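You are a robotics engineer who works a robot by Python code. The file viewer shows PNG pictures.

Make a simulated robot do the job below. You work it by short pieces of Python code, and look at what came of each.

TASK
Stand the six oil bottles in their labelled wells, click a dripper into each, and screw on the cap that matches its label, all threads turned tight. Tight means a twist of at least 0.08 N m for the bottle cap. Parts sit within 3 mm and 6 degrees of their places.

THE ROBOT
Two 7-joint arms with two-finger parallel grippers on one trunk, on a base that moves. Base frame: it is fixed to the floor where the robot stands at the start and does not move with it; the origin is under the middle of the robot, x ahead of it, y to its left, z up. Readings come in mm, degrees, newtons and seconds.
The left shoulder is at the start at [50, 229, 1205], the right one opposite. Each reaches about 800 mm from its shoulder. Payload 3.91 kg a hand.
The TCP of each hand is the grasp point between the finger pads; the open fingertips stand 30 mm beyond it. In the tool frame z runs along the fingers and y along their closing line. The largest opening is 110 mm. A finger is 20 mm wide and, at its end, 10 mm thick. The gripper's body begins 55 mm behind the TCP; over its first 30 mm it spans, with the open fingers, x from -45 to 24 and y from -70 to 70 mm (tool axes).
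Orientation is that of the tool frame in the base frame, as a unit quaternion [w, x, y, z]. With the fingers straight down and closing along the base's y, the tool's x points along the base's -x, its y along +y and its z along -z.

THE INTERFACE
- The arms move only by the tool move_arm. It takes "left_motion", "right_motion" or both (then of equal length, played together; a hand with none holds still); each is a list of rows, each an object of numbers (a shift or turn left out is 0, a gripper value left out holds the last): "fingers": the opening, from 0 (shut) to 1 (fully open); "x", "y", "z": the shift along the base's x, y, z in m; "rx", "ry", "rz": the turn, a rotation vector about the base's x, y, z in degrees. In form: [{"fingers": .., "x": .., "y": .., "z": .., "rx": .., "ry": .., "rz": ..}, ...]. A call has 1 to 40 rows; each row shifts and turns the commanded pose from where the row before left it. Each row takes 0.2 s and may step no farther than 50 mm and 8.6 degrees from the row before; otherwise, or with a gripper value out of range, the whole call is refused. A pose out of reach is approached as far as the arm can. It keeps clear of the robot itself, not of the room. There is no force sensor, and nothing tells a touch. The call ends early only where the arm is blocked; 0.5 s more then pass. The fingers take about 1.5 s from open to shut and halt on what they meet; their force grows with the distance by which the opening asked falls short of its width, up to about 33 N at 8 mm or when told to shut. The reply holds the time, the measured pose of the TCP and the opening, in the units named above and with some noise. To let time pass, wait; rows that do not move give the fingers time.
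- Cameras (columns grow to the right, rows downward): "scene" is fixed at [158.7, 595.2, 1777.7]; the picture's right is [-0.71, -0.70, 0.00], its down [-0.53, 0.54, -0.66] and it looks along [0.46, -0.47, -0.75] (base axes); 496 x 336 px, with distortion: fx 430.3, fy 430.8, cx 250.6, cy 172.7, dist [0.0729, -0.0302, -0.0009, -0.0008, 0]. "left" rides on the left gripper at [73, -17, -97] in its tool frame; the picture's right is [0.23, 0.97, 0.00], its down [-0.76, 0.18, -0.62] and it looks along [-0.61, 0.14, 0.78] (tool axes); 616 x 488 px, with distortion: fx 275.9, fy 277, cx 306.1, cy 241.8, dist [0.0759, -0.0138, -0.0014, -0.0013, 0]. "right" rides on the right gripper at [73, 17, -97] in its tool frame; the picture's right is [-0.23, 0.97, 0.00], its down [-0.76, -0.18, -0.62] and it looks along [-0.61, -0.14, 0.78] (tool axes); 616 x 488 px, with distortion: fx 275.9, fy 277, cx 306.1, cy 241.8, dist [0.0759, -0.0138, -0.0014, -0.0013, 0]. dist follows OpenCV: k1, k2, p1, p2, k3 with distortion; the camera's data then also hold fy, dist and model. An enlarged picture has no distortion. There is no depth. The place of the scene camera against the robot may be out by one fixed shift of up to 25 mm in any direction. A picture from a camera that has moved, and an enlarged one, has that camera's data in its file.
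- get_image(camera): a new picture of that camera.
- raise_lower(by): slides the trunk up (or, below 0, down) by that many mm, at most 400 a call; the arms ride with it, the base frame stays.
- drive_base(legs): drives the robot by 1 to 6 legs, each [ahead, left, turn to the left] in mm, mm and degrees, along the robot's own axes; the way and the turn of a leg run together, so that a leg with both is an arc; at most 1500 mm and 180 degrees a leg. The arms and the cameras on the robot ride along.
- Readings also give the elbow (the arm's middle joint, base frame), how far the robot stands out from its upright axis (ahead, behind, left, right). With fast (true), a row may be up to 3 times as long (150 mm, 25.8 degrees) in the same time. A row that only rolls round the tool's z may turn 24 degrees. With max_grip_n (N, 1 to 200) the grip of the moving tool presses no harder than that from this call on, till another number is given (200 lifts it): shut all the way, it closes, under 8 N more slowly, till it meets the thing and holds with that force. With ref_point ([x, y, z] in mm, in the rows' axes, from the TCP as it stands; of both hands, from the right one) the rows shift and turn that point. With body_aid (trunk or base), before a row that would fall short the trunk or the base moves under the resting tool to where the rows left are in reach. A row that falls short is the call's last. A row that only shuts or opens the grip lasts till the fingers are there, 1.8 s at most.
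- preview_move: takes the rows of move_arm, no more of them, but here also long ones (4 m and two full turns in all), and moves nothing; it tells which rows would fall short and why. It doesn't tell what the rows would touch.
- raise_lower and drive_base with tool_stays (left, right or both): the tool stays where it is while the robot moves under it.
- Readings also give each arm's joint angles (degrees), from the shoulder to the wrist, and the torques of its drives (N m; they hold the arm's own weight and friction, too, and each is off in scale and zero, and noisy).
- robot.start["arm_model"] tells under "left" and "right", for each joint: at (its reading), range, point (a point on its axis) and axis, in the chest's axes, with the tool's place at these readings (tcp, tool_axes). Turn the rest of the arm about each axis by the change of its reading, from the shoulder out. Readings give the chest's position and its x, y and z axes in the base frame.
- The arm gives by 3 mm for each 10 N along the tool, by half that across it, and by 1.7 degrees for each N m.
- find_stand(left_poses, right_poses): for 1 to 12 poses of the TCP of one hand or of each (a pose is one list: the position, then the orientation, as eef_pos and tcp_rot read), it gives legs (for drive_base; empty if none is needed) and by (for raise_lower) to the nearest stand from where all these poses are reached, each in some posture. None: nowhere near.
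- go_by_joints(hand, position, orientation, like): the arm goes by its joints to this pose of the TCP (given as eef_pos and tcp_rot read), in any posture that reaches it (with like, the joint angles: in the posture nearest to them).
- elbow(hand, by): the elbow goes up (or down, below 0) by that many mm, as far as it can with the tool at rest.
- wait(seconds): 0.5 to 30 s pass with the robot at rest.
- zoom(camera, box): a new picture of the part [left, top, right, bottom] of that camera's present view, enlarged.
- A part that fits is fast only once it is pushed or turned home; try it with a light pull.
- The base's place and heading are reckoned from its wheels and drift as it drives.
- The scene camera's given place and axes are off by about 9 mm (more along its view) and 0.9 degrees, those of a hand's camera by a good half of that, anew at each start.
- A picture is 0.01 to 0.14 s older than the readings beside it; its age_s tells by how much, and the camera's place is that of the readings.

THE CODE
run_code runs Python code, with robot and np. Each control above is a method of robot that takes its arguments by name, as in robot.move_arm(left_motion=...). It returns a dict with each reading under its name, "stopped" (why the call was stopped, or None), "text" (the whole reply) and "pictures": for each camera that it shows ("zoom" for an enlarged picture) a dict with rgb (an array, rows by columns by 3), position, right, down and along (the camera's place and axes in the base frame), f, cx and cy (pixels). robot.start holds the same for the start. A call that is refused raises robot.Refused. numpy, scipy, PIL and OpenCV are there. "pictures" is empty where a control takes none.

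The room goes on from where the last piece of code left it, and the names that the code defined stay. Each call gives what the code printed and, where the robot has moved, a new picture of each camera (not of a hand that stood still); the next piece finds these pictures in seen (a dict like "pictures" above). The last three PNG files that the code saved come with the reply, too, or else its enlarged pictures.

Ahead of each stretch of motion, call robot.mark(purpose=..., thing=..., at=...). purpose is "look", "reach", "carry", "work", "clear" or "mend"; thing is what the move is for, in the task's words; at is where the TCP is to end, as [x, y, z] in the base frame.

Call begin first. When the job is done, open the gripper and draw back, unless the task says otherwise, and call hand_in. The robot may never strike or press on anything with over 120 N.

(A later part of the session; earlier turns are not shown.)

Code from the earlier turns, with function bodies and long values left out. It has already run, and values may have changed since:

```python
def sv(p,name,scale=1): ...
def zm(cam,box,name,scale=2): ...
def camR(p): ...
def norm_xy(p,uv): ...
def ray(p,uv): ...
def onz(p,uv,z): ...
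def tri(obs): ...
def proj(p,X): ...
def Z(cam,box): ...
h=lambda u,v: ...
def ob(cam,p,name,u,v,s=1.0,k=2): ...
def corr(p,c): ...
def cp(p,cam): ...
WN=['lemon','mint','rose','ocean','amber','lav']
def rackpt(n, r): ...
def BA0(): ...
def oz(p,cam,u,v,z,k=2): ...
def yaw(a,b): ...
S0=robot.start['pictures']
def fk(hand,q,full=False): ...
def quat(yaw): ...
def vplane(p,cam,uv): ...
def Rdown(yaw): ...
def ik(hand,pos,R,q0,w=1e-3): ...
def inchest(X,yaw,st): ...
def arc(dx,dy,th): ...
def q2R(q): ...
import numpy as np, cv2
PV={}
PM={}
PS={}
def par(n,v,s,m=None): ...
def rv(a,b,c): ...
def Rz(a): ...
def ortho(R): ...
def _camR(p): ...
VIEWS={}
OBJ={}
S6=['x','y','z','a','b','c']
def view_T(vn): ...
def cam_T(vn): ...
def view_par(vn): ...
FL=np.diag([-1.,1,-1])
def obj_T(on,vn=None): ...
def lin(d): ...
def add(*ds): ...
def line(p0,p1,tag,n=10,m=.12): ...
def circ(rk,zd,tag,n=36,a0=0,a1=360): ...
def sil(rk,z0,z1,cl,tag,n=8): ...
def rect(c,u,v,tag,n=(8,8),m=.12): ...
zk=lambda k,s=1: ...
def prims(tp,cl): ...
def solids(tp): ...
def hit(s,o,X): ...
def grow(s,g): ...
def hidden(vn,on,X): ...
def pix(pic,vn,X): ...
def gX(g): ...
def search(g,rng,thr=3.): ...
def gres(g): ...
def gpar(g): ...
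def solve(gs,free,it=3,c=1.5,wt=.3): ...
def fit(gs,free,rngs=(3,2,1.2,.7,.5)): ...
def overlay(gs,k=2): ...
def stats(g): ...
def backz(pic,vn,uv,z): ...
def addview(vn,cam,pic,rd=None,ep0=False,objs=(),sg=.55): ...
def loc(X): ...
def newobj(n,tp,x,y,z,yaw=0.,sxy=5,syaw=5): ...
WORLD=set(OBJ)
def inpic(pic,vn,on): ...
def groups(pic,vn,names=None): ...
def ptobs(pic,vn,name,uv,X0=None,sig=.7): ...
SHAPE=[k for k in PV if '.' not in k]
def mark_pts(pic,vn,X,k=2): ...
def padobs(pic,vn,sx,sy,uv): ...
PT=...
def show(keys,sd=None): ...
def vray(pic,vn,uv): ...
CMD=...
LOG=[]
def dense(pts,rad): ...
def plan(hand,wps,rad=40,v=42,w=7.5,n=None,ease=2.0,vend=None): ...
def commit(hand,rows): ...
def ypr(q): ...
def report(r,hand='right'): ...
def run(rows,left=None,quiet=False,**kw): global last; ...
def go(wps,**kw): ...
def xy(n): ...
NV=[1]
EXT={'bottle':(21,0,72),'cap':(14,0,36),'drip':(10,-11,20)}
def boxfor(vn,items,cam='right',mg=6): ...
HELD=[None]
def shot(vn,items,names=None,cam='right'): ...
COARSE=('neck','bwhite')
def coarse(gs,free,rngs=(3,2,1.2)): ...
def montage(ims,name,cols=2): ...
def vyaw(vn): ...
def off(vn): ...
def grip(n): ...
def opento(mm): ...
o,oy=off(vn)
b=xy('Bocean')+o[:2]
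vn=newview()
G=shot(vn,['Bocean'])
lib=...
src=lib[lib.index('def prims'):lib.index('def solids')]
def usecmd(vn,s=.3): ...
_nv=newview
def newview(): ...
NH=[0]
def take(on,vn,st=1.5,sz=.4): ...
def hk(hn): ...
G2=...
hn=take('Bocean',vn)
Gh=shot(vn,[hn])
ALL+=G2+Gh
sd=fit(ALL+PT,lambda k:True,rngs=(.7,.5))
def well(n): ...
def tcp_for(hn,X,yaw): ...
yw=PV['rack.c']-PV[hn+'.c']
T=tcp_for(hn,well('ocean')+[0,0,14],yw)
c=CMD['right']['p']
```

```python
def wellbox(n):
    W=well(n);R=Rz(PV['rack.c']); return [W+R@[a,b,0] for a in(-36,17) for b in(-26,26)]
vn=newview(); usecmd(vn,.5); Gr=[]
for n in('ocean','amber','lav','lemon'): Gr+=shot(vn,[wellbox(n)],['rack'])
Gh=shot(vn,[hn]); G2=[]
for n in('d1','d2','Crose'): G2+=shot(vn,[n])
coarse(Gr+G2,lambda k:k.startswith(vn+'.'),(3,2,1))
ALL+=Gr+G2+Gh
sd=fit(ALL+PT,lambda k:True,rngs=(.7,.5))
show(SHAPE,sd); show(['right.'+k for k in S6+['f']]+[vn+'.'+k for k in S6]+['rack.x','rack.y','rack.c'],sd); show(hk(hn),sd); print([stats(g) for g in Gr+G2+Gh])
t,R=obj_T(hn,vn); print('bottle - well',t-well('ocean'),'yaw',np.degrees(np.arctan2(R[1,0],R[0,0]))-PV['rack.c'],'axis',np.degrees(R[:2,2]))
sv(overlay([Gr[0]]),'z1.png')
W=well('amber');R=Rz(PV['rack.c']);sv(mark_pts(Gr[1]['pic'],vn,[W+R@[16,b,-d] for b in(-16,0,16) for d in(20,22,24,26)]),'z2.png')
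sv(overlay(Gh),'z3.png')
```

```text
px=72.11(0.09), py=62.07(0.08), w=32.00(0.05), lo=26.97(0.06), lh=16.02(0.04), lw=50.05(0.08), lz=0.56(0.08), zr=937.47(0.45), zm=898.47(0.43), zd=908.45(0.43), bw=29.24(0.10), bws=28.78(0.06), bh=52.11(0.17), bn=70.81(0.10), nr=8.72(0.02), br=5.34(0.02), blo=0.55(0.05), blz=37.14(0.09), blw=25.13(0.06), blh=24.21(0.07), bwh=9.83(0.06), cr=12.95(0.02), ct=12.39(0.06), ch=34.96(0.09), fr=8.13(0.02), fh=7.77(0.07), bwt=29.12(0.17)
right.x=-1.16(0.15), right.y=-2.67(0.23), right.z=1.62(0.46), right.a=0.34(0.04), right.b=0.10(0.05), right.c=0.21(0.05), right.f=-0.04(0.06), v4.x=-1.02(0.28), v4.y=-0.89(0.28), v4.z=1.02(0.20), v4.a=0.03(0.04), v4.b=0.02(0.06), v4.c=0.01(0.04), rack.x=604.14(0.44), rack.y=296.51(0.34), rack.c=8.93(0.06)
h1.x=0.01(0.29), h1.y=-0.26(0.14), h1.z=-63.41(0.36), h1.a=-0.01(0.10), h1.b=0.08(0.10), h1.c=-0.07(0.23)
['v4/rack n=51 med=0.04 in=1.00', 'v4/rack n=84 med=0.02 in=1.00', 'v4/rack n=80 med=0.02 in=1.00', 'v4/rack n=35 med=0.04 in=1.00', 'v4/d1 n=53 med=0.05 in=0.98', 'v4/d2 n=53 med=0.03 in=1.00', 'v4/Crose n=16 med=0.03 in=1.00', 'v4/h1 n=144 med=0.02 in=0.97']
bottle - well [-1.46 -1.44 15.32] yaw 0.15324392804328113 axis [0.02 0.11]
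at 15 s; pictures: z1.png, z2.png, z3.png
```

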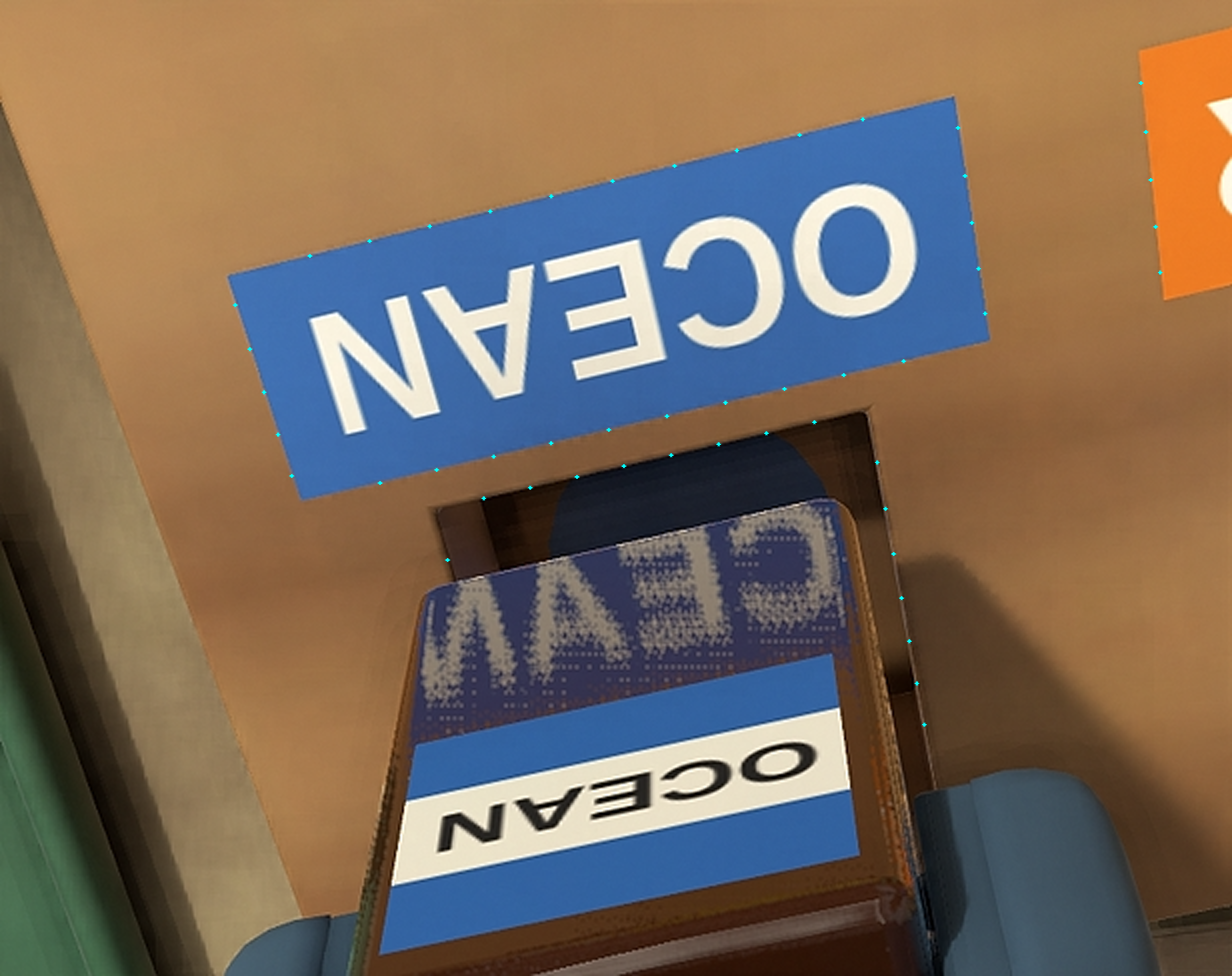

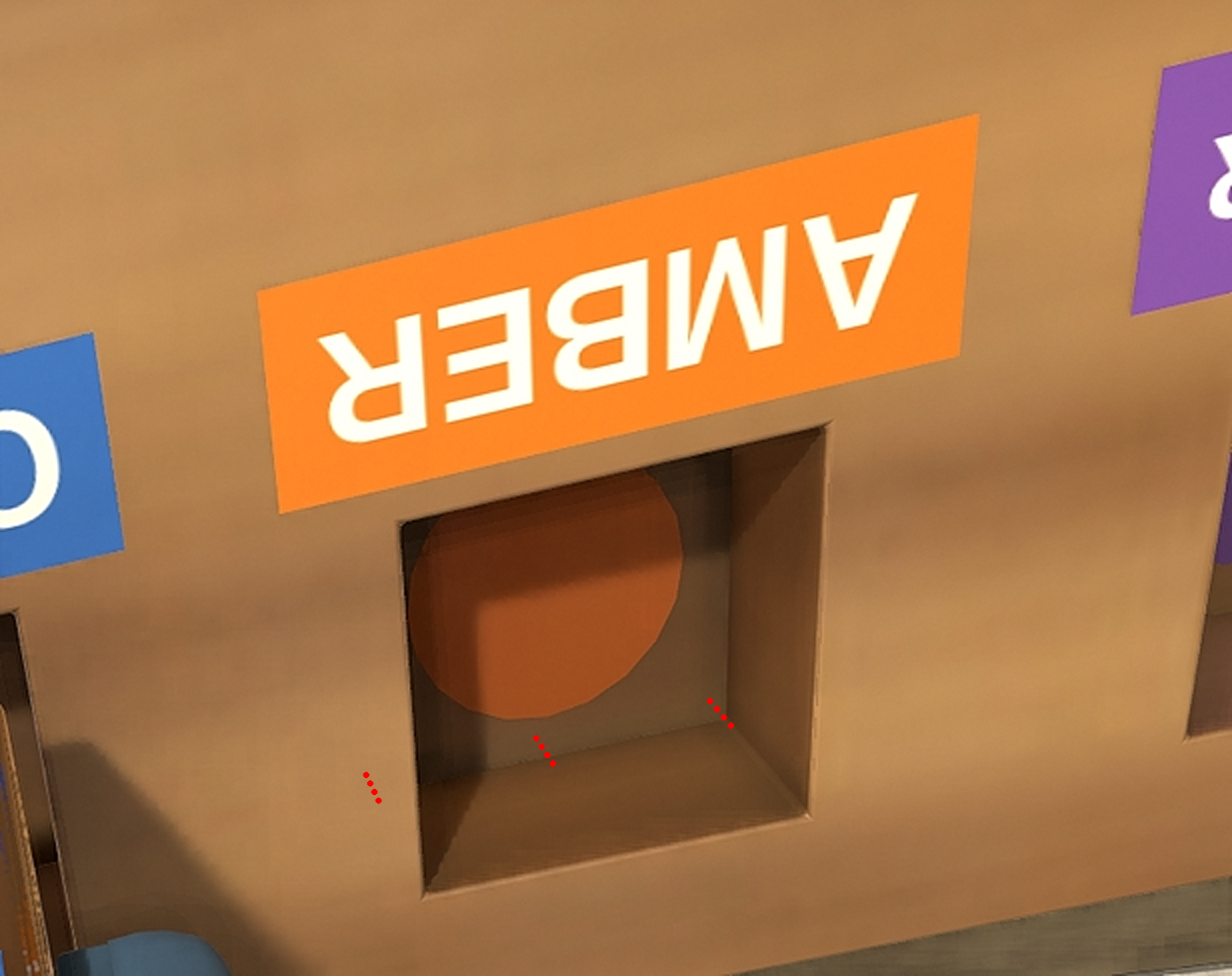

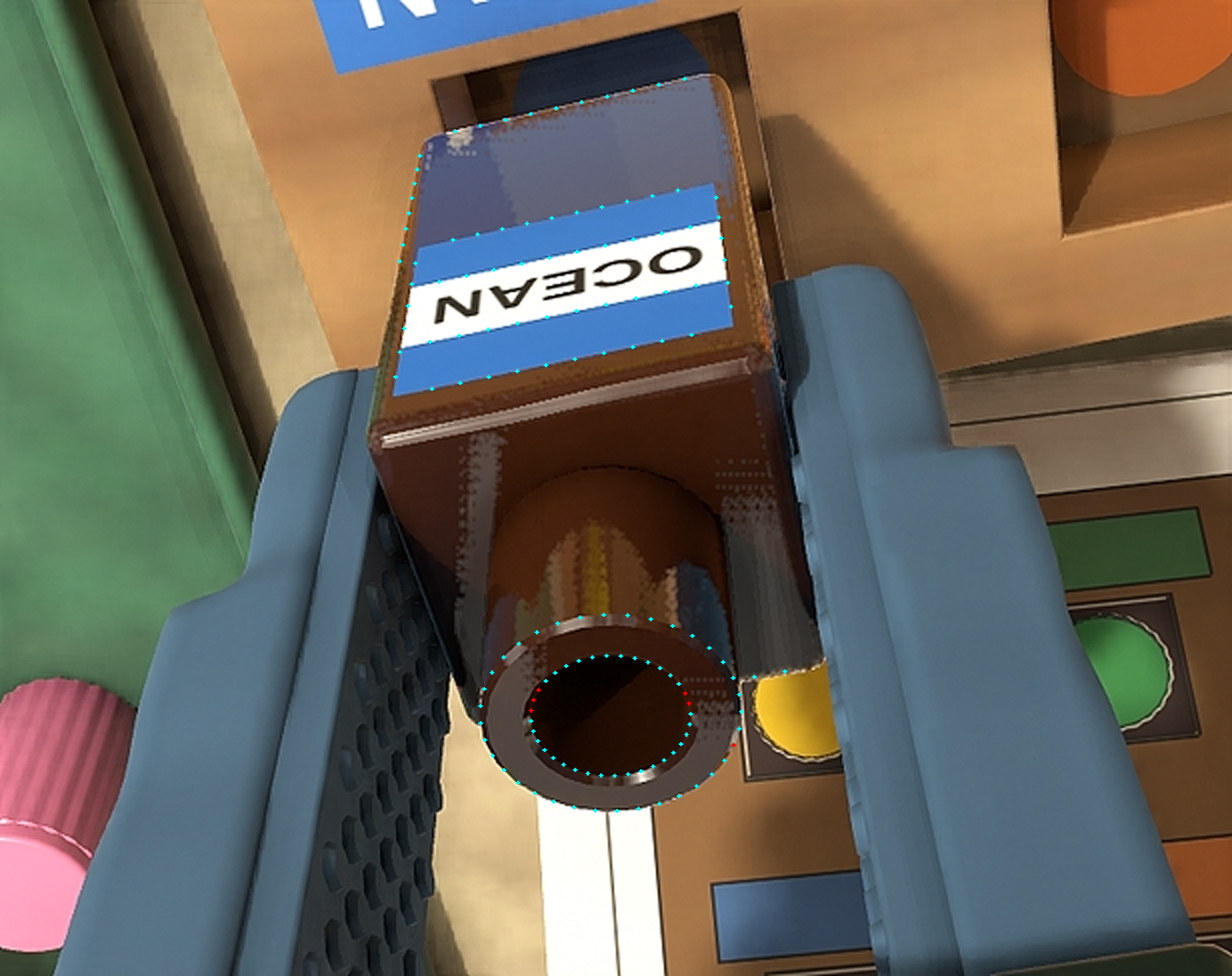

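```python
def delta(hn,vn,X):
    t,R=obj_T(hn,vn); return np.array(X)-t
d=delta(hn,vn,well('ocean')+[0,0,3]); c=CMD['right']; 
r=go([(*(c['p']+d),c['yaw']-0.15,0)],v=8)
def meas_well(n,hn,nb=(),save=True):
    vn=newview(); usecmd(vn,.8); Gr=[]
    for m in(n,)+tuple(nb): Gr+=shot(vn,[wellbox(m)],['rack'])
    Gh=shot(vn,[hn])
    coarse(Gr,lambda k:k.startswith(vn+'.') and k[-1] in 'xyz',(3,2,1)); coarse(Gh,lambda k:k.startswith(hn+'.'),(1.5,1))
    sd=fit(Gr+Gh,lambda k:k.startswith(vn+'.') or k.startswith(hn+'.'),(.7,.5))
    t,R=obj_T(hn,vn); dy=(np.degrees(np.arctan2(R[1,0],R[0,0]))-PV['rack.c']+45)%90-45
    show([vn+'.'+k for k in S6],sd);show(hk(hn),sd);print([stats(g) for g in Gr+Gh]); print('bottle - well',t-well(n),'yaw %.2f'%dy,'axis',np.degrees(R[:2,2]))
    if save: montage([overlay([Gr[0]],1),overlay(Gh,1)],'z1.png')
    return vn,Gr+Gh,dy
vn,G,dy=meas_well('ocean',hn,('amber','lav','lemon'))
```

```text
t 16.4 pos [648.8, 242.4, 1003.1] err [-1.51  0.37  0.25] yaw 8.83 err -0.03 tilt [-0.12  0.11] open 29.3 
   q [92.8, 26.1, -96.0, 94.8, -87.9, 85.1, -97.5] tau [13.26, 0.2, 8.76, -0.11, -0.04, -0.12, 0.0] elb [636.7, -55.9, 1216.4] chest z 1205.0 
v5.x=-0.92(0.09), v5.y=0.57(0.06), v5.z=-0.07(0.13), v5.a=0.02(0.05), v5.b=-0.02(0.06), v5.c=-0.06(0.03)
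h1.x=0.00(0.09), h1.y=-0.30(0.16), h1.z=-63.46(0.18), h1.a=-0.03(0.14), h1.b=0.12(0.11), h1.c=-0.11(0.31)
['v5/rack n=45 med=0.02 in=1.00', 'v5/rack n=79 med=0.02 in=1.00', 'v5/rack n=85 med=0.02 in=1.00', 'v5/rack n=33 med=0.05 in=1.00', 'v5/h1 n=144 med=0.03 in=0.96']
bottle - well [0.04 1.4  1.87] yaw -0.29 axis [0.12 0.15]
at 16 s; pictures: scene, right, z1.png
```

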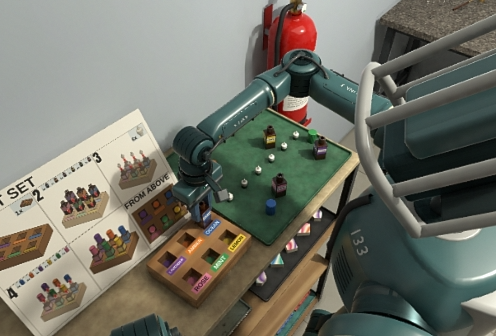

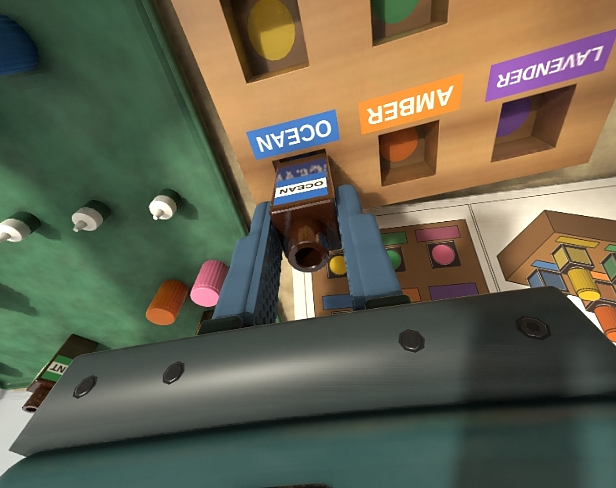

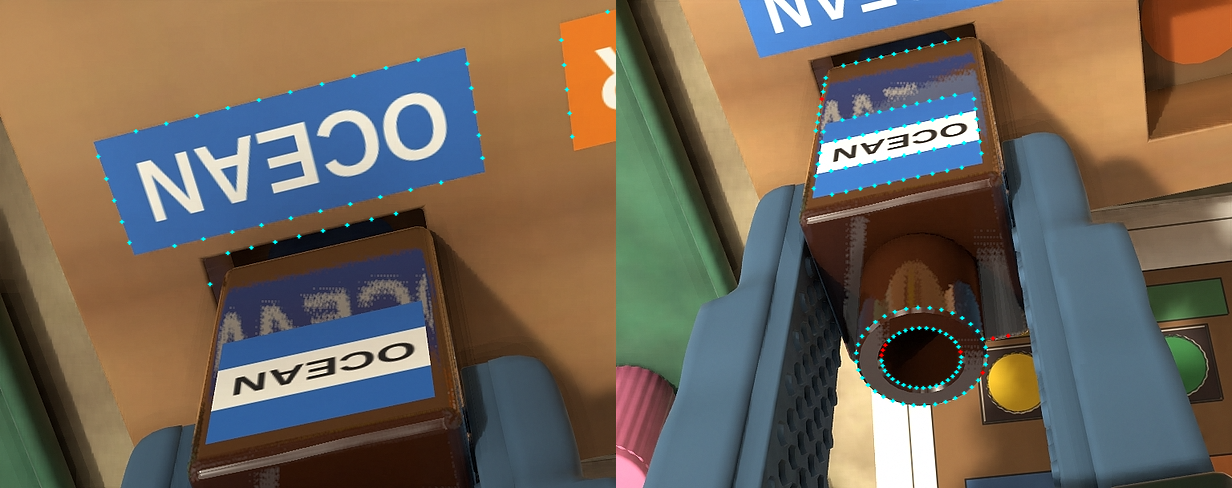

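```python
ALL+=G
d=delta(hn,vn,well('ocean')+[0,0,1]); c=CMD['right']; print(d)
r=run([dict(x=d[0]/1e3,y=d[1]/1e3,z=d[2]/1e3,rz=0.2)])
vn,G,dy=meas_well('ocean',hn,('amber','lav','lemon'))
def fkw(rd):
    p,R=fk('right',rd['right_joint angles']); return Rz(22.75)@p+[191.2,132.3,rd['chest position'][2]]
for v_ in VIEWS:
    if v_[0]=='v': V=VIEWS[v_]; print(v_,'vis',view_T(v_)[0]-V['cmd']['p'],'cam',V['campos']-V['cmd']['p'],'eef',V['rd']['right_eef_pos']-V['cmd']['p'],'fk',fkw(V['rd'])-V['cmd']['p'],V['rd']['chest position'])
```

```text
[-0.04 -1.4  -0.87]
t 16.9 pos [651.0, 241.0, 1000.8] err [ 0.73  0.37 -1.19] yaw 8.83 err -0.23 tilt [-0.12  0.11] open 29.3 
   q [92.6, 26.2, -96.1, 94.8, -88.1, 85.0, -97.7] tau [13.21, 0.26, 8.74, -0.22, -0.07, -0.11, 0.02] elb [637.6, -56.8, 1216.2] chest z 1205.0 
v6.x=-0.25(0.08), v6.y=1.25(0.06), v6.z=-0.41(0.13), v6.a=0.01(0.05), v6.b=-0.03(0.06), v6.c=-0.00(0.03)
h1.x=0.00(0.09), h1.y=-0.30(0.15), h1.z=-63.45(0.18), h1.a=-0.03(0.13), h1.b=0.12(0.12), h1.c=-0.12(0.30)
['v6/rack n=45 med=0.02 in=0.96', 'v6/rack n=78 med=0.01 in=1.00', 'v6/rack n=89 med=0.02 in=1.00', 'v6/rack n=35 med=0.04 in=1.00', 'v6/h1 n=144 med=0.03 in=0.95']
bottle - well [0.71 0.69 0.66] yaw -0.31 axis [0.07 0.15]
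v2 vis [ 0.2  -0.17 -0.57] cam [ 0.15 -0.79  1.69] eef [0.62 0.23 0.4 ] fk [ 1.01 -1.1  -1.09] [190.4, 132.3, 1202.2]
v3 vis [0.05 0.29 0.11] cam [ 0.04 -0.76  1.54] eef [ 0.83 -0.66  0.97] fk [ 1.27 -0.6  -0.46] [191.2, 133.3, 1203.5]
v4 vis [-1.02 -0.89  1.02] cam [-2.76 -1.58  1.13] eef [-1.86 -0.89  0.42] fk [-0.33 -2.03 -0.28] [191.4, 132.7, 1205.0]
v5 vis [-0.92  0.57 -0.07] cam [-1.9   0.65  1.43] eef [-1.51  0.37  0.25] fk [-0.45 -0.84 -1.09] [191.4, 132.7, 1205.0]
v6 vis [-0.25  1.25 -0.41] cam [-0.51  0.78  0.74] eef [ 0.73  0.37 -1.19] fk [ 0.1  -0.3  -2.22] [191.5, 132.6, 1205.0]
at 17 s; pictures: scene, z1.png
```

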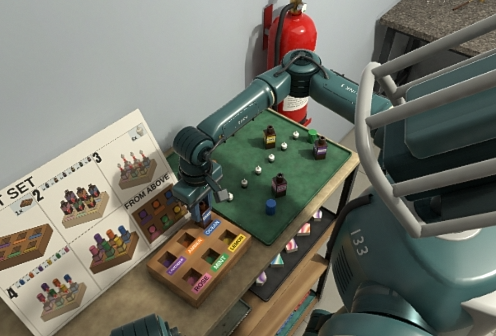

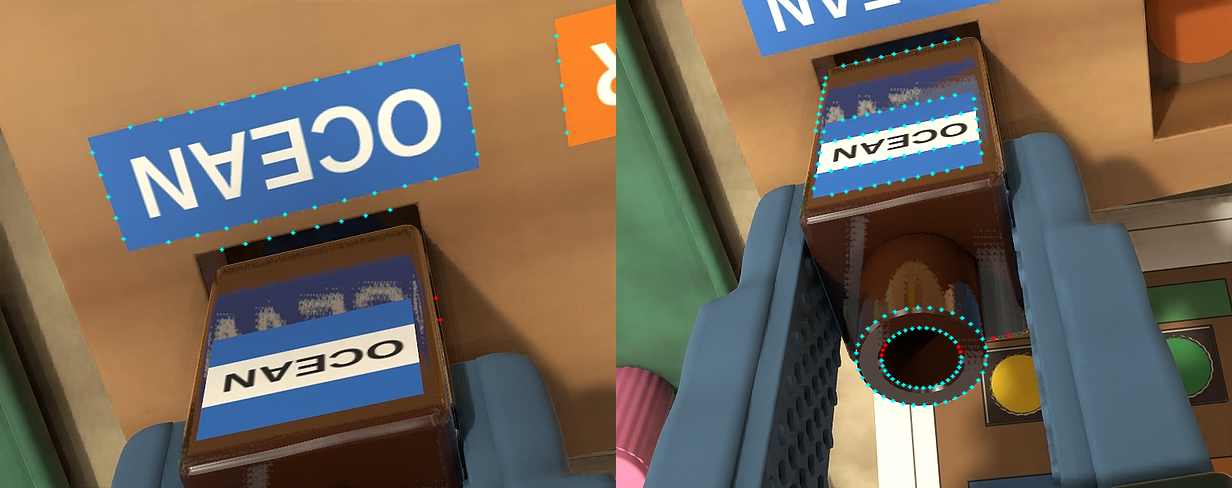

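```python
ALL+=G
def rest(s=.5):
    global last
    last=robot.wait(seconds=s); LOG.append((dict(CMD['right']),{k:v for k,v in last.items() if k!='pictures'})); report(last); return last
for i in range(2):
    rest(.5); vn,G,dy=meas_well('ocean',hn,('amber','lav','lemon'),save=(i==1)); print('fk',fkw(last)-CMD['right']['p'])
```

```text
t 17.4 pos [651.0, 241.1, 1000.9] err [ 0.73  0.47 -1.09] yaw 8.60 err -0.46 tilt [-0.11 -0.01] open 29.3 
   q [92.6, 26.2, -96.1, 94.8, -88.1, 85.0, -97.6] tau [13.45, 0.2, 8.8, -0.08, 0.0, -0.02, 0.01] elb [637.6, -56.8, 1216.2] chest z 1205.0 
v7.x=-0.34(0.08), v7.y=1.29(0.06), v7.z=-0.40(0.13), v7.a=-0.01(0.05), v7.b=-0.02(0.06), v7.c=0.08(0.03)
h1.x=0.00(0.09), h1.y=-0.29(0.15), h1.z=-63.45(0.18), h1.a=-0.03(0.13), h1.b=0.12(0.12), h1.c=-0.12(0.30)
['v7/rack n=44 med=0.03 in=0.98', 'v7/rack n=79 med=0.02 in=0.99', 'v7/rack n=89 med=0.02 in=1.00', 'v7/rack n=35 med=0.04 in=1.00', 'v7/h1 n=144 med=0.03 in=0.96']
bottle - well [0.67 0.71 0.68] yaw -0.35 axis [0.03 0.16]
fk [ 0.1  -0.31 -2.22]
t 17.9 pos [650.9, 241.1, 1000.9] err [ 0.63  0.47 -1.09] yaw 8.60 err -0.46 tilt [-0.11 -0.01] open 29.3 
   q [92.6, 26.2, -96.1, 94.8, -88.0, 85.0, -97.6] tau [13.48, 0.2, 8.73, 0.06, -0.02, -0.02, 0.0] elb [637.6, -56.8, 1216.2] chest z 1205.0 
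v8.x=-0.37(0.08), v8.y=1.31(0.06), v8.z=-0.32(0.13), v8.a=-0.01(0.05), v8.b=-0.02(0.06), v8.c=0.08(0.03)
h1.x=-0.00(0.09), h1.y=-0.29(0.15), h1.z=-63.45(0.18), h1.a=-0.03(0.13), h1.b=0.12(0.12), h1.c=-0.12(0.30)
['v8/rack n=44 med=0.03 in=1.00', 'v8/rack n=79 med=0.02 in=1.00', 'v8/rack n=89 med=0.02 in=1.00', 'v8/rack n=35 med=0.03 in=1.00', 'v8/h1 n=144 med=0.03 in=0.96']
bottle - well [0.64 0.74 0.75] yaw -0.35 axis [0.03 0.16]
fk [-0.23 -0.31 -2.22]
at 18 s; pictures: scene, z1.png
```

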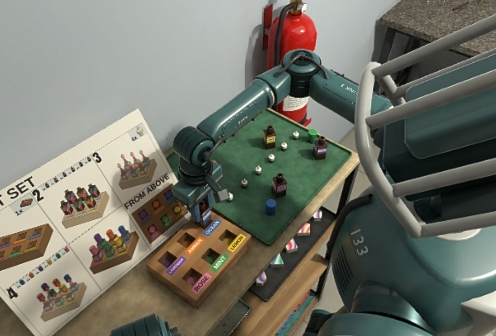

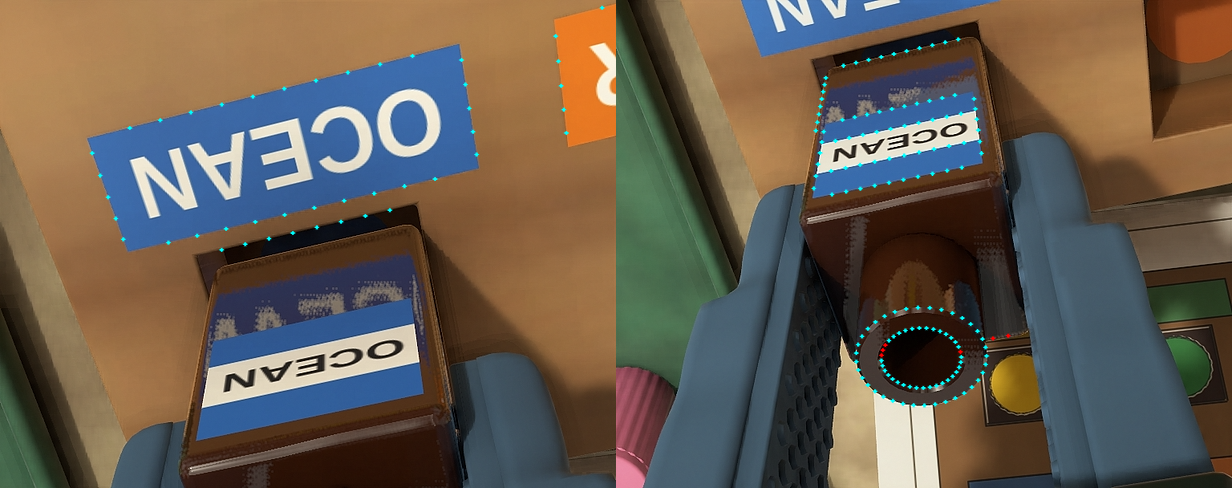

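```python
d=delta(hn,vn,well('ocean')+[0,0,-21.8]); c=CMD['right']; d[:2]*=.8; print(d)
r=go([(*(c['p']+d),c['yaw']+.1,0)],v=8,ease=1.5)
vn,G,dy=meas_well('ocean',hn,('amber','lav','lemon')); print('fk',fkw(last)-CMD['right']['p'])
```

```text
[ -0.51  -0.59 -22.55]
t 19.3 pos [649.4, 241.2, 979.2] err [-0.36  1.16 -0.24] yaw 9.29 err 0.13 tilt [-0.12  0.1 ] open 29.3 
   q [90.6, 26.0, -97.2, 94.6, -90.1, 83.1, -97.9] tau [12.99, 0.55, 8.76, 0.12, -0.03, -0.2, -0.01] elb [637.0, -59.6, 1209.0] chest z 1205.0 
v9.x=-0.57(0.07), v9.y=1.91(0.05), v9.z=1.04(0.12), v9.a=0.03(0.05), v9.b=-0.01(0.06), v9.c=-0.02(0.03)
h1.x=0.08(0.11), h1.y=-0.25(0.23), h1.z=-63.38(0.19), h1.a=0.01(0.19), h1.b=-0.01(0.15), h1.c=-0.05(0.36)
['v9/rack n=43 med=0.02 in=1.00', 'v9/rack n=78 med=0.01 in=1.00', 'v9/rack n=94 med=0.02 in=1.00', 'v9/rack n=39 med=0.05 in=1.00', 'v9/h1 n=128 med=0.02 in=0.97']
bottle - well [ -0.01   0.86 -20.37] yaw 0.28 axis [-0.08  0.05]
fk [ 0.11  0.61 -0.27]
at 19 s; pictures: scene, right, z1.png
```

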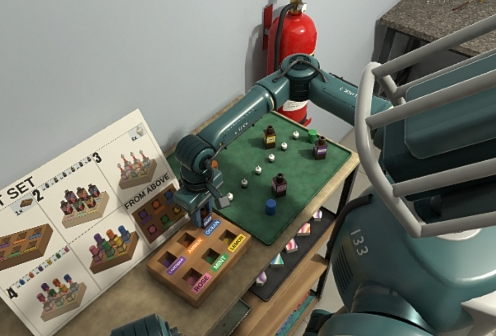

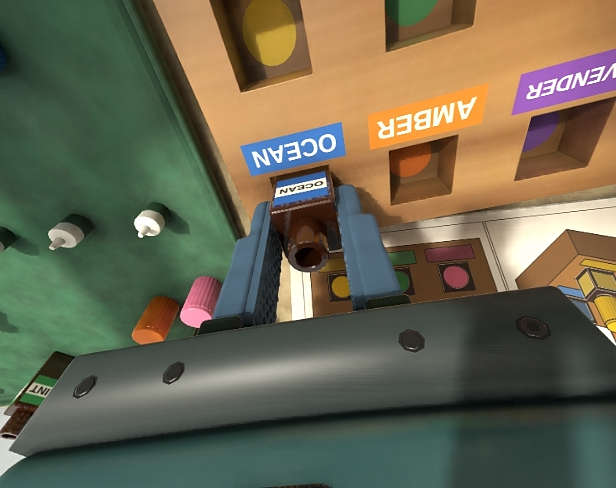

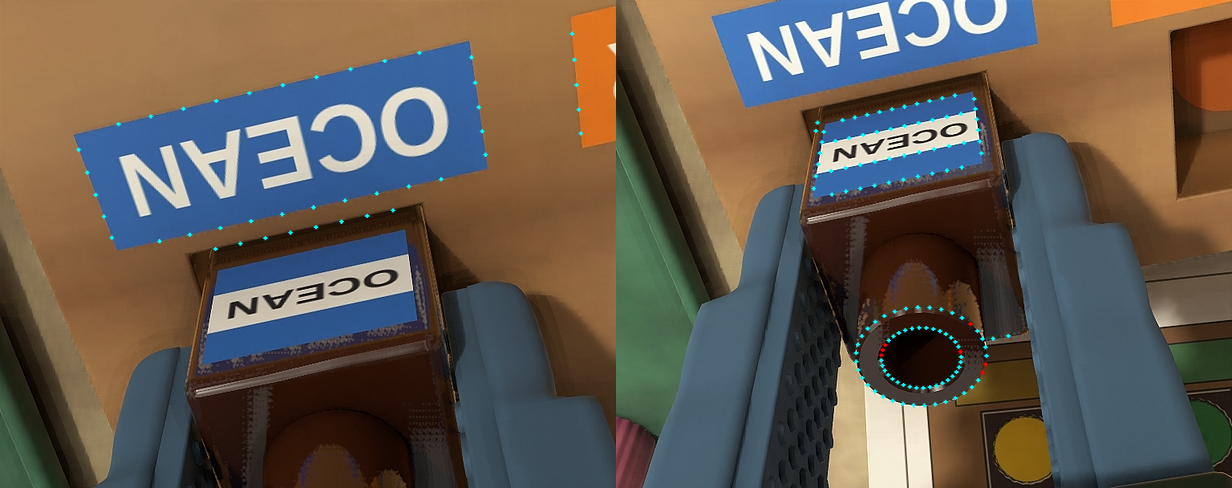

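```python
ALL+=G
r=run([dict(y=-.0006,z=-.002)])
par('zw',PV['zr']-22,.5)
def placed(hn,n,tp='bottle',zk_='zw',pre='W'):
    """the held thing now stands in the rack"""
    W=well(n); on=pre+n; newobj(on,tp,W[0],W[1],zk_,PV['rack.c'],sxy=1.,syaw=2.)
    WORLD.add(on);HELD[0]=None
robot.mark(purpose='clear',thing='ocean oil bottle',at=[649,241,1040])
r=opento(44); placed(hn,'ocean')
b=xy('Bamber');yw=PV['Bamber.c'];c=CMD['right'];p=c['p']
robot.mark(purpose='reach',thing='amber oil bottle',at=[float(b[0]),float(b[1]),962])
r=go([(p[0],p[1],1050,c['yaw'],44),(725,135,1055,10,50),(*b,1050,yw,52),(*b,PV['zm']+63,yw,52)],rad=[28,50,40],v=36,ease=2.5)
vn=newview(); usecmd(vn,.8); G=[]
for n in('Bamber','Camber','Crose','Clemon','Bmint'): G+=shot(vn,[n])
coarse(G,lambda k:k.startswith(vn+'.') and k[-1] in 'xyz',(3,2,1)); sd=fit(G,lambda k:k.startswith(vn+'.'),(.7,.5)); show([vn+'.'+k for k in S6],sd); print([stats(g) for g in G]); print('fk',fkw(last)-CMD['right']['p'])
sv(overlay(G[:1],1),'z1.png')
```

```text
t 19.7 pos [649.5, 241.0, 979.3] err [-0.26  1.56  1.86] yaw 9.29 err 0.13 tilt [-0.01  0.11] open 29.3 
   q [90.5, 26.1, -97.2, 94.5, -90.1, 82.9, -98.1] tau [11.77, 0.8, 7.38, -0.32, -0.19, 0.03, -0.03] elb [633.1, -57.2, 1206.7] chest z 1205.1 
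t 20.3 pos [650.0, 238.4, 978.0] err [ 0.24 -1.04  0.56] yaw 9.29 err 0.13 tilt [0.1  0.12] open 44.7 
   q [90.3, 26.1, -97.3, 94.6, -90.2, 82.7, -98.1] tau [13.04, 0.06, 8.23, 0.42, -0.04, -0.01, 0.03] elb [638.1, -58.4, 1204.3] chest z 1205.0 
t 23.4 pos [830.9, 130.5, 960.0] err [ 1.43  0.06 -1.47] yaw 11.36 err 0.00 tilt [ 0.13 -0.1 ] open 51.5 
   q [86.9, 32.8, -95.5, 62.4, -88.9, 82.4, -139.0] tau [14.86, 0.46, 7.31, 0.15, -0.05, -0.1, 0.04] elb [634.3, -94.7, 1188.4] chest z 1205.0 
v10.x=0.60(0.04), v10.y=0.53(0.03), v10.z=-0.74(0.07), v10.a=0.02(0.03), v10.b=0.02(0.03), v10.c=0.05(0.02)
['v10/Bamber n=162 med=0.05 in=0.96', 'v10/Camber n=72 med=0.06 in=1.00', 'v10/Crose n=28 med=0.18 in=1.00', 'v10/Clemon n=72 med=0.05 in=1.00', 'v10/Bmint n=65 med=0.06 in=0.95']
fk [ 1.72 -0.9  -2.21]
at 23 s; pictures: scene, right, z1.png
```

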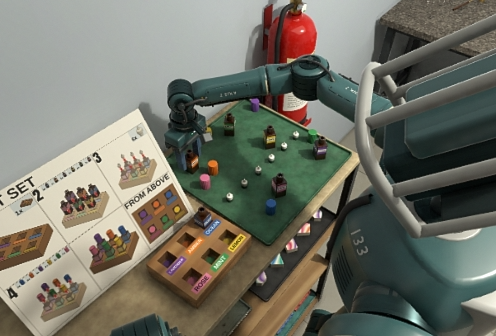

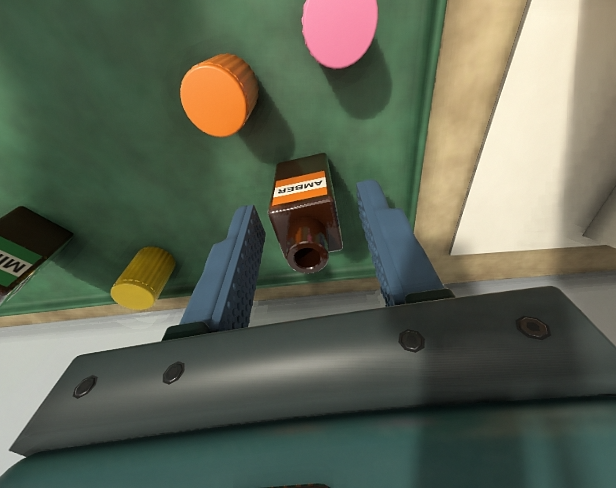

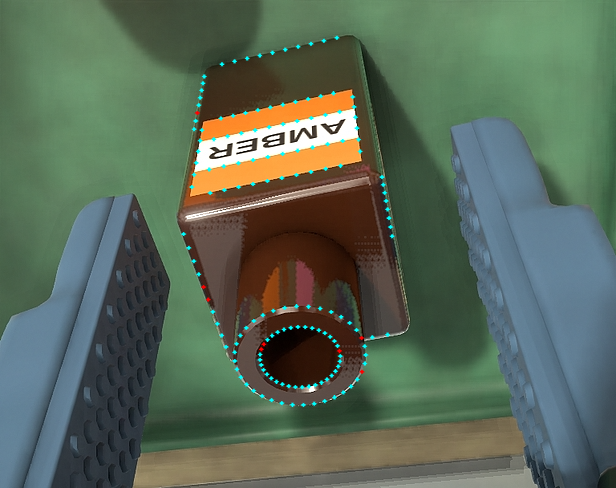

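```python
ALL+=G
def pick_bottle(n,vn):
    r=grip(15); hn=take('B'+n,vn); PV[hn+'.y']=PM[hn+'.y']=-.28; PV[hn+'.c']=PM[hn+'.c']=0; PS[hn+'.c']=.5
    print('opening',r['right_opening']); show(hk(hn)); return hn
OFF=np.array([-.6,.7,0])
def carry_bottle(n,hn,vias,rad,zc=1062):
    yw=PV['rack.c']; T=tcp_for(hn,well(n)+[0,0,4],yw)-OFF; c=CMD['right'];p=c['p']
    robot.mark(purpose='carry',thing=NAME[n]+' oil bottle',at=[float(T[0]),float(T[1]),float(T[2]-26)])
    return go([(p[0],p[1],zc,c['yaw'],0)]+[(x,y,zc+4,a,0) for x,y,a in vias]+[(T[0],T[1],zc+4,yw,0),(*T,yw,0)],rad=rad,v=36,ease=3)
NAME=dict(lemon='lemon',mint='mint',rose='rose',ocean='ocean',amber='amber',lav='lavender')
hn=pick_bottle('amber',vn)
r=carry_bottle('amber',hn,[(690,165,10)],[45,70,25],zc=1062)
vn,G,dy=meas_well('amber',hn,('ocean','lav','mint')); print('fk',fkw(last)-CMD['right']['p'])
```

```text
t 25.1 pos [831.0, 130.6, 959.9] err [ 1.53  0.16 -1.57] yaw 11.36 err 0.00 tilt [ 0.13 -0.1 ] open 29.7 
   q [86.9, 32.8, -95.5, 62.4, -88.9, 82.3, -138.9] tau [14.85, 0.51, 7.24, 0.16, 0.01, -0.03, -0.01] elb [634.3, -94.7, 1188.4] chest z 1205.0 
opening 29.7
h2.x=-0.76, h2.y=-0.28, h2.z=-62.26, h2.a=0.00, h2.b=0.00, h2.c=0.00
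t 28.4 pos [641.2, 301.9, 1004.5] err [0.12 0.09 0.77] yaw 8.83 err -0.10 tilt [-0.12  0.11] open 29.7 
   q [93.0, 14.8, -96.0, 83.8, -86.5, 85.4, -97.3] tau [14.36, 0.44, 8.71, 0.01, -0.02, -0.12, 0.02] elb [628.9, 6.0, 1215.1] chest z 1204.3 
v11.x=-0.10(0.08), v11.y=1.49(0.07), v11.z=0.53(0.09), v11.a=-0.05(0.05), v11.b=-0.00(0.07), v11.c=0.02(0.03)
h2.x=-1.05(0.09), h2.y=-0.36(0.15), h2.z=-62.02(0.18), h2.a=-0.12(0.13), h2.b=0.14(0.12), h2.c=-0.01(0.27)
['v11/rack n=63 med=0.01 in=1.00', 'v11/rack n=52 med=0.02 in=0.98', 'v11/rack n=69 med=0.02 in=1.00', 'v11/rack n=44 med=0.09 in=1.00', 'v11/h2 n=145 med=0.03 in=0.96']
bottle - well [0.15 0.43 4.77] yaw -0.12 axis [0.19 0.36]
fk [ 1.01 -0.43  0.12]
at 28 s; pictures: scene, right, z1.png
```

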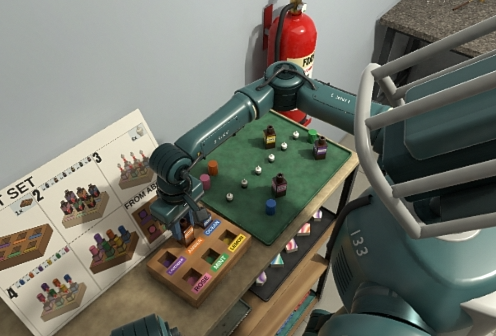

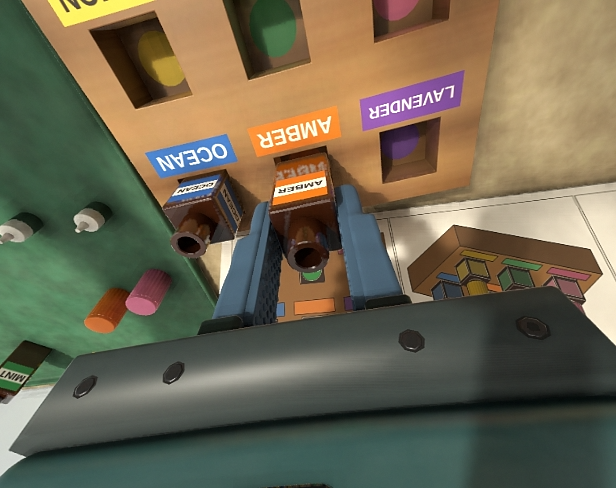

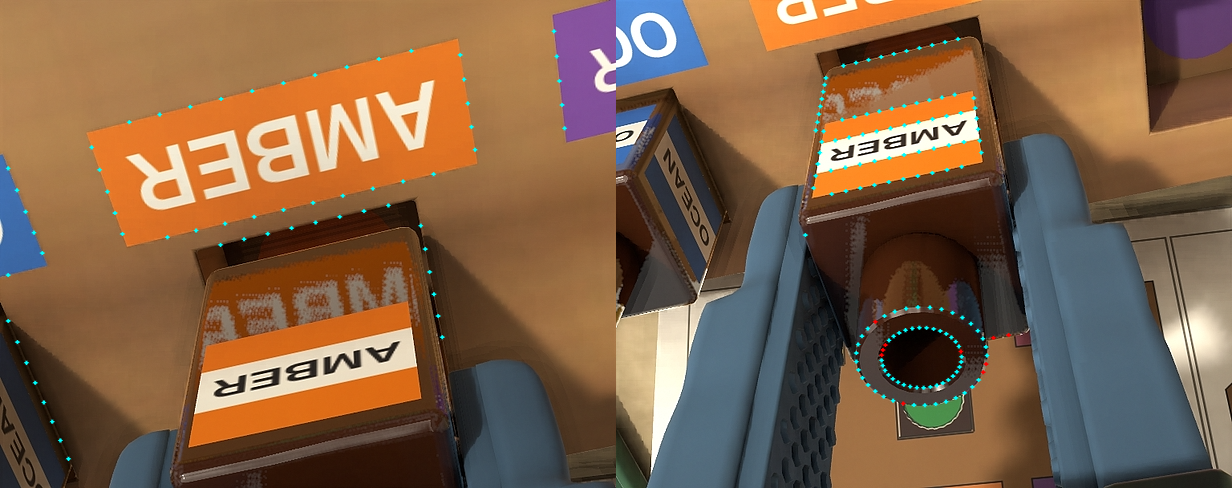

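```python
ALL+=G
Gw=shot(vn,['Wocean']); coarse(Gw,lambda k:k.startswith('Wocean.') or k=='zw',(2,1)); sd=fit(Gw,lambda k:k.startswith('Wocean.') or k=='zw',(.7,.5)); show(['zw','zr','Wocean.c'],sd); print(xy('Wocean')-well('ocean')[:2],stats(Gw[0])); ALL+=Gw
def lower_bottle(n,hn,vn,dy):
    W=well(n); d=delta(hn,vn,[W[0],W[1],PV['zw']-.7]); c=CMD['right']
    tau0=np.array(last['right_joint torques'])
    m=c['p']+[d[0],d[1],-2]
    r=go([(*m,c['yaw']-dy,0),(*(c['p']+d),c['yaw']-dy,0)],rad=2,v=8,ease=1.5)
    print('dtau',np.array(r['right_joint torques'])-tau0)
    return meas_well(n,hn,[m for m in WN if m!=n and abs(WN.index(m)%3-WN.index(n)%3)<2 and (WN.index(m)//3==WN.index(n)//3)])
vn,G,dy=lower_bottle('amber',hn,vn,dy)
```

```text
zw=916.47(0.14), zr=937.47, Wocean.c=9.15(0.16)
[0.03 0.84] v11/Wocean n=187 med=0.03 in=0.96
t 29.7 pos [639.9, 300.5, 978.7] err [-1.02 -0.88  1.44] yaw 8.83 err -0.22 tilt [-0.12  0.11] open 29.7 
   q [90.6, 14.8, -97.5, 83.7, -88.5, 83.0, -97.2] tau [13.38, 0.32, 8.27, -0.2, -0.05, -0.12, -0.02] elb [629.7, 8.0, 1209.0] chest z 1204.4 
dtau [-0.98 -0.12 -0.44 -0.21 -0.03  0.   -0.04]
v12.x=-0.04(0.06), v12.y=0.87(0.06), v12.z=1.21(0.09), v12.a=-0.04(0.05), v12.b=0.00(0.07), v12.c=0.03(0.03)
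h2.x=-0.99(0.11), h2.y=-0.41(0.20), h2.z=-61.91(0.19), h2.a=-0.18(0.17), h2.b=0.00(0.15), h2.c=-0.02(0.30)
['v12/rack n=49 med=0.01 in=1.00', 'v12/rack n=43 med=0.02 in=1.00', 'v12/rack n=67 med=0.02 in=1.00', 'v12/h2 n=129 med=0.02 in=0.95']
bottle - well [  0.19  -0.59 -20.89] yaw -0.10 axis [-0.01  0.33]
at 30 s; pictures: scene, right, z1.png
```

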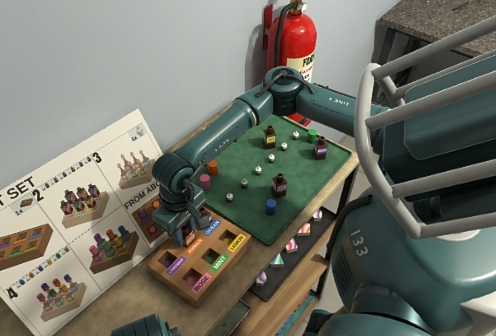

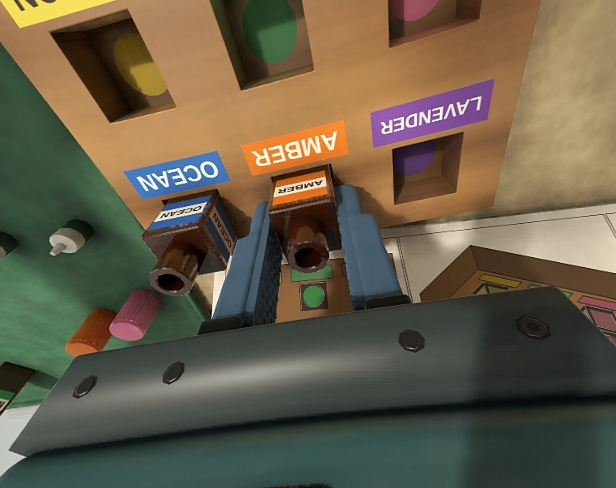

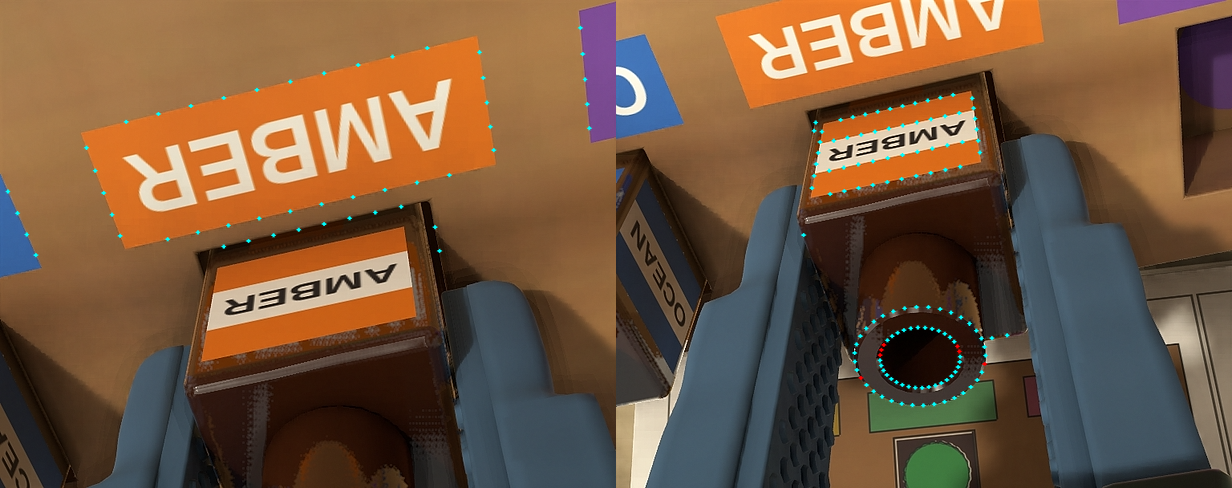

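```python
ALL+=G
def release_bottle(n,hn,vn):
    p=CMD['right']['p']; t,_=obj_T(hn,vn)
    robot.mark(purpose='clear',thing=NAME[n]+' oil bottle',at=[float(p[0]),float(p[1]),1045])
    run([{'fingers':44/110}],quiet=True); placed(hn,n); PV['W'+n+'.x'],PV['W'+n+'.y']=t[:2]
def near(X,k=5,ex=()):
    L=sorted([(np.linalg.norm(xy(m)-X[:2]),m) for m in WORLD if m!='rack' and m not in ex]); return [m for _,m in L[:k]]
def locate(names,sg=.8):
    vn=newview(); usecmd(vn,sg); G=[]
    for m in names: G+=shot(vn,[m])
    coarse(G,lambda k:k.startswith(vn+'.') and k[-1] in 'xyz',(3,2,1)); sd=fit(G,lambda k:k.startswith(vn+'.') or ('.' in k and k.split('.')[0]==names[0]),(.7,.5))
    show([vn+'.'+k for k in S6],sd); print([stats(g) for g in G]); return vn,G
def reach_bottle(n,vias=(),rad=(28,40)):
    b=xy('B'+n);yw=PV['B'+n+'.c'];c=CMD['right'];p=c['p']
    robot.mark(purpose='reach',thing=NAME[n]+' oil bottle',at=[float(b[0]),float(b[1]),962])
    go([(p[0],p[1],1050,c['yaw'],44)]+[(x,y,1055,a,48) for x,y,a in vias]+[(*b,1050,yw,52),(*b,PV['zm']+63,yw,52)],rad=rad,v=36,ease=2.5)
    vn,G=locate(near(b,5)); t,_=obj_T('B'+n); tt,tR=view_T(vn); print('in hand',(tR@FL).T@(t-tt)); sv(overlay(G[:1],1),'z1.png'); return vn,G
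release_bottle('amber',hn,vn)
vn,G=reach_bottle('lav')
```

```text
t 34.6 pos [613.8, -159.3, 960.6] err [ 0.63 -0.13 -0.87] yaw -33.72 err 0.13 tilt [ 0.11 -0.03] open 52.3 
   q [94.5, 103.7, -104.8, 126.9, -97.1, 82.2, -99.6] tau [2.67, -0.59, 7.0, 0.68, -0.04, -0.1, 0.04] elb [394.6, -362.6, 1194.4] chest z 1203.6 
v13.x=-0.98(0.10), v13.y=0.43(0.12), v13.z=0.39(0.10), v13.a=0.03(0.05), v13.b=0.04(0.04), v13.c=0.05(0.05)
['v13/Blav n=162 med=0.03 in=0.96', 'v13/Cmint n=14 med=0.10 in=1.00', 'v13/d6 n=0 med=0.00 in=0.00', 'v13/d5 n=53 med=0.05 in=1.00', 'v13/d4 n=53 med=0.04 in=1.00']
in hand [  1.29  -0.17 -63.38]
at 35 s; pictures: scene, right, z1.png
```

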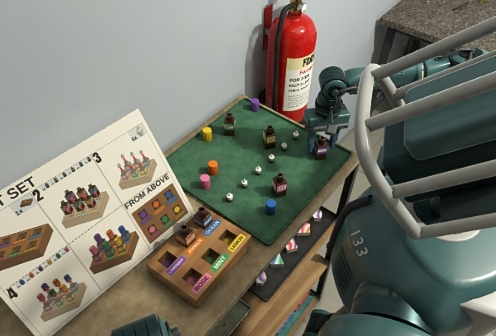

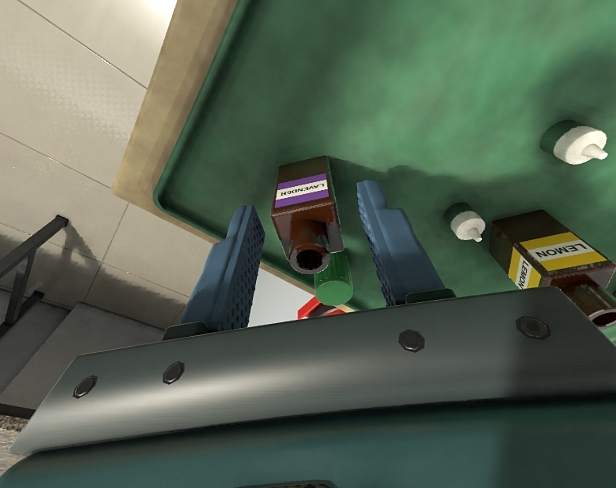

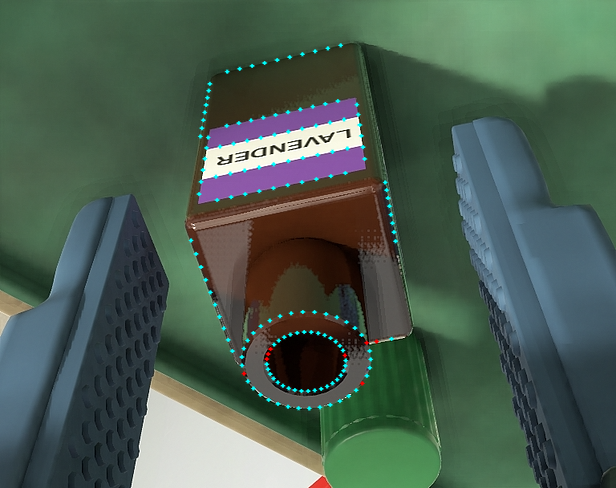

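```python
ALL+=G
OFF=np.array([-.3,1.1,.5])
hn=pick_bottle('lav',vn)
r=carry_bottle('lav',hn,[],[40,25],zc=1066)
vn,G,dy=meas_well('lav',hn,('amber','rose','mint'))
```

```text
t 36.1 pos [613.9, -159.3, 960.5] err [ 0.73 -0.13 -0.97] yaw -33.72 err 0.13 tilt [-0.  0.] open 29.7 
   q [94.5, 103.7, -104.8, 126.9, -97.2, 82.2, -99.6] tau [3.04, -0.51, 7.14, 0.62, 0.0, -0.03, 0.01] elb [395.7, -360.5, 1195.1] chest z 1203.6 
opening 29.7
h3.x=1.29, h3.y=-0.28, h3.z=-63.38, h3.a=0.00, h3.b=0.00, h3.c=0.00
t 41.0 pos [627.3, 361.2, 1004.2] err [-1.8  -1.21 -0.15] yaw 8.95 err 0.01 tilt [0.11 0.01] open 29.7 
   q [92.2, 3.7, -95.6, 72.1, -86.2, 85.4, -98.0] tau [14.05, 0.56, 7.95, -0.37, -0.04, -0.16, -0.01] elb [612.8, 62.2, 1217.1] chest z 1205.5 
v14.x=0.39(0.10), v14.y=-0.05(0.07), v14.z=-0.21(0.15), v14.a=0.05(0.06), v14.b=-0.03(0.06), v14.c=-0.06(0.03)
h3.x=1.30(0.09), h3.y=-0.10(0.19), h3.z=-63.53(0.18), h3.a=0.08(0.16), h3.b=0.07(0.11), h3.c=0.15(0.29)
['v14/rack n=32 med=0.04 in=0.97', 'v14/rack n=30 med=0.04 in=1.00', 'v14/rack n=33 med=0.04 in=0.97', 'v14/rack n=52 med=0.07 in=0.81', 'v14/h3 n=144 med=0.03 in=0.95']
bottle - well [ 0.75 -0.8   3.15] yaw 0.07 axis [ 0.   -0.23]
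at 41 s; pictures: scene, right, z1.png
```

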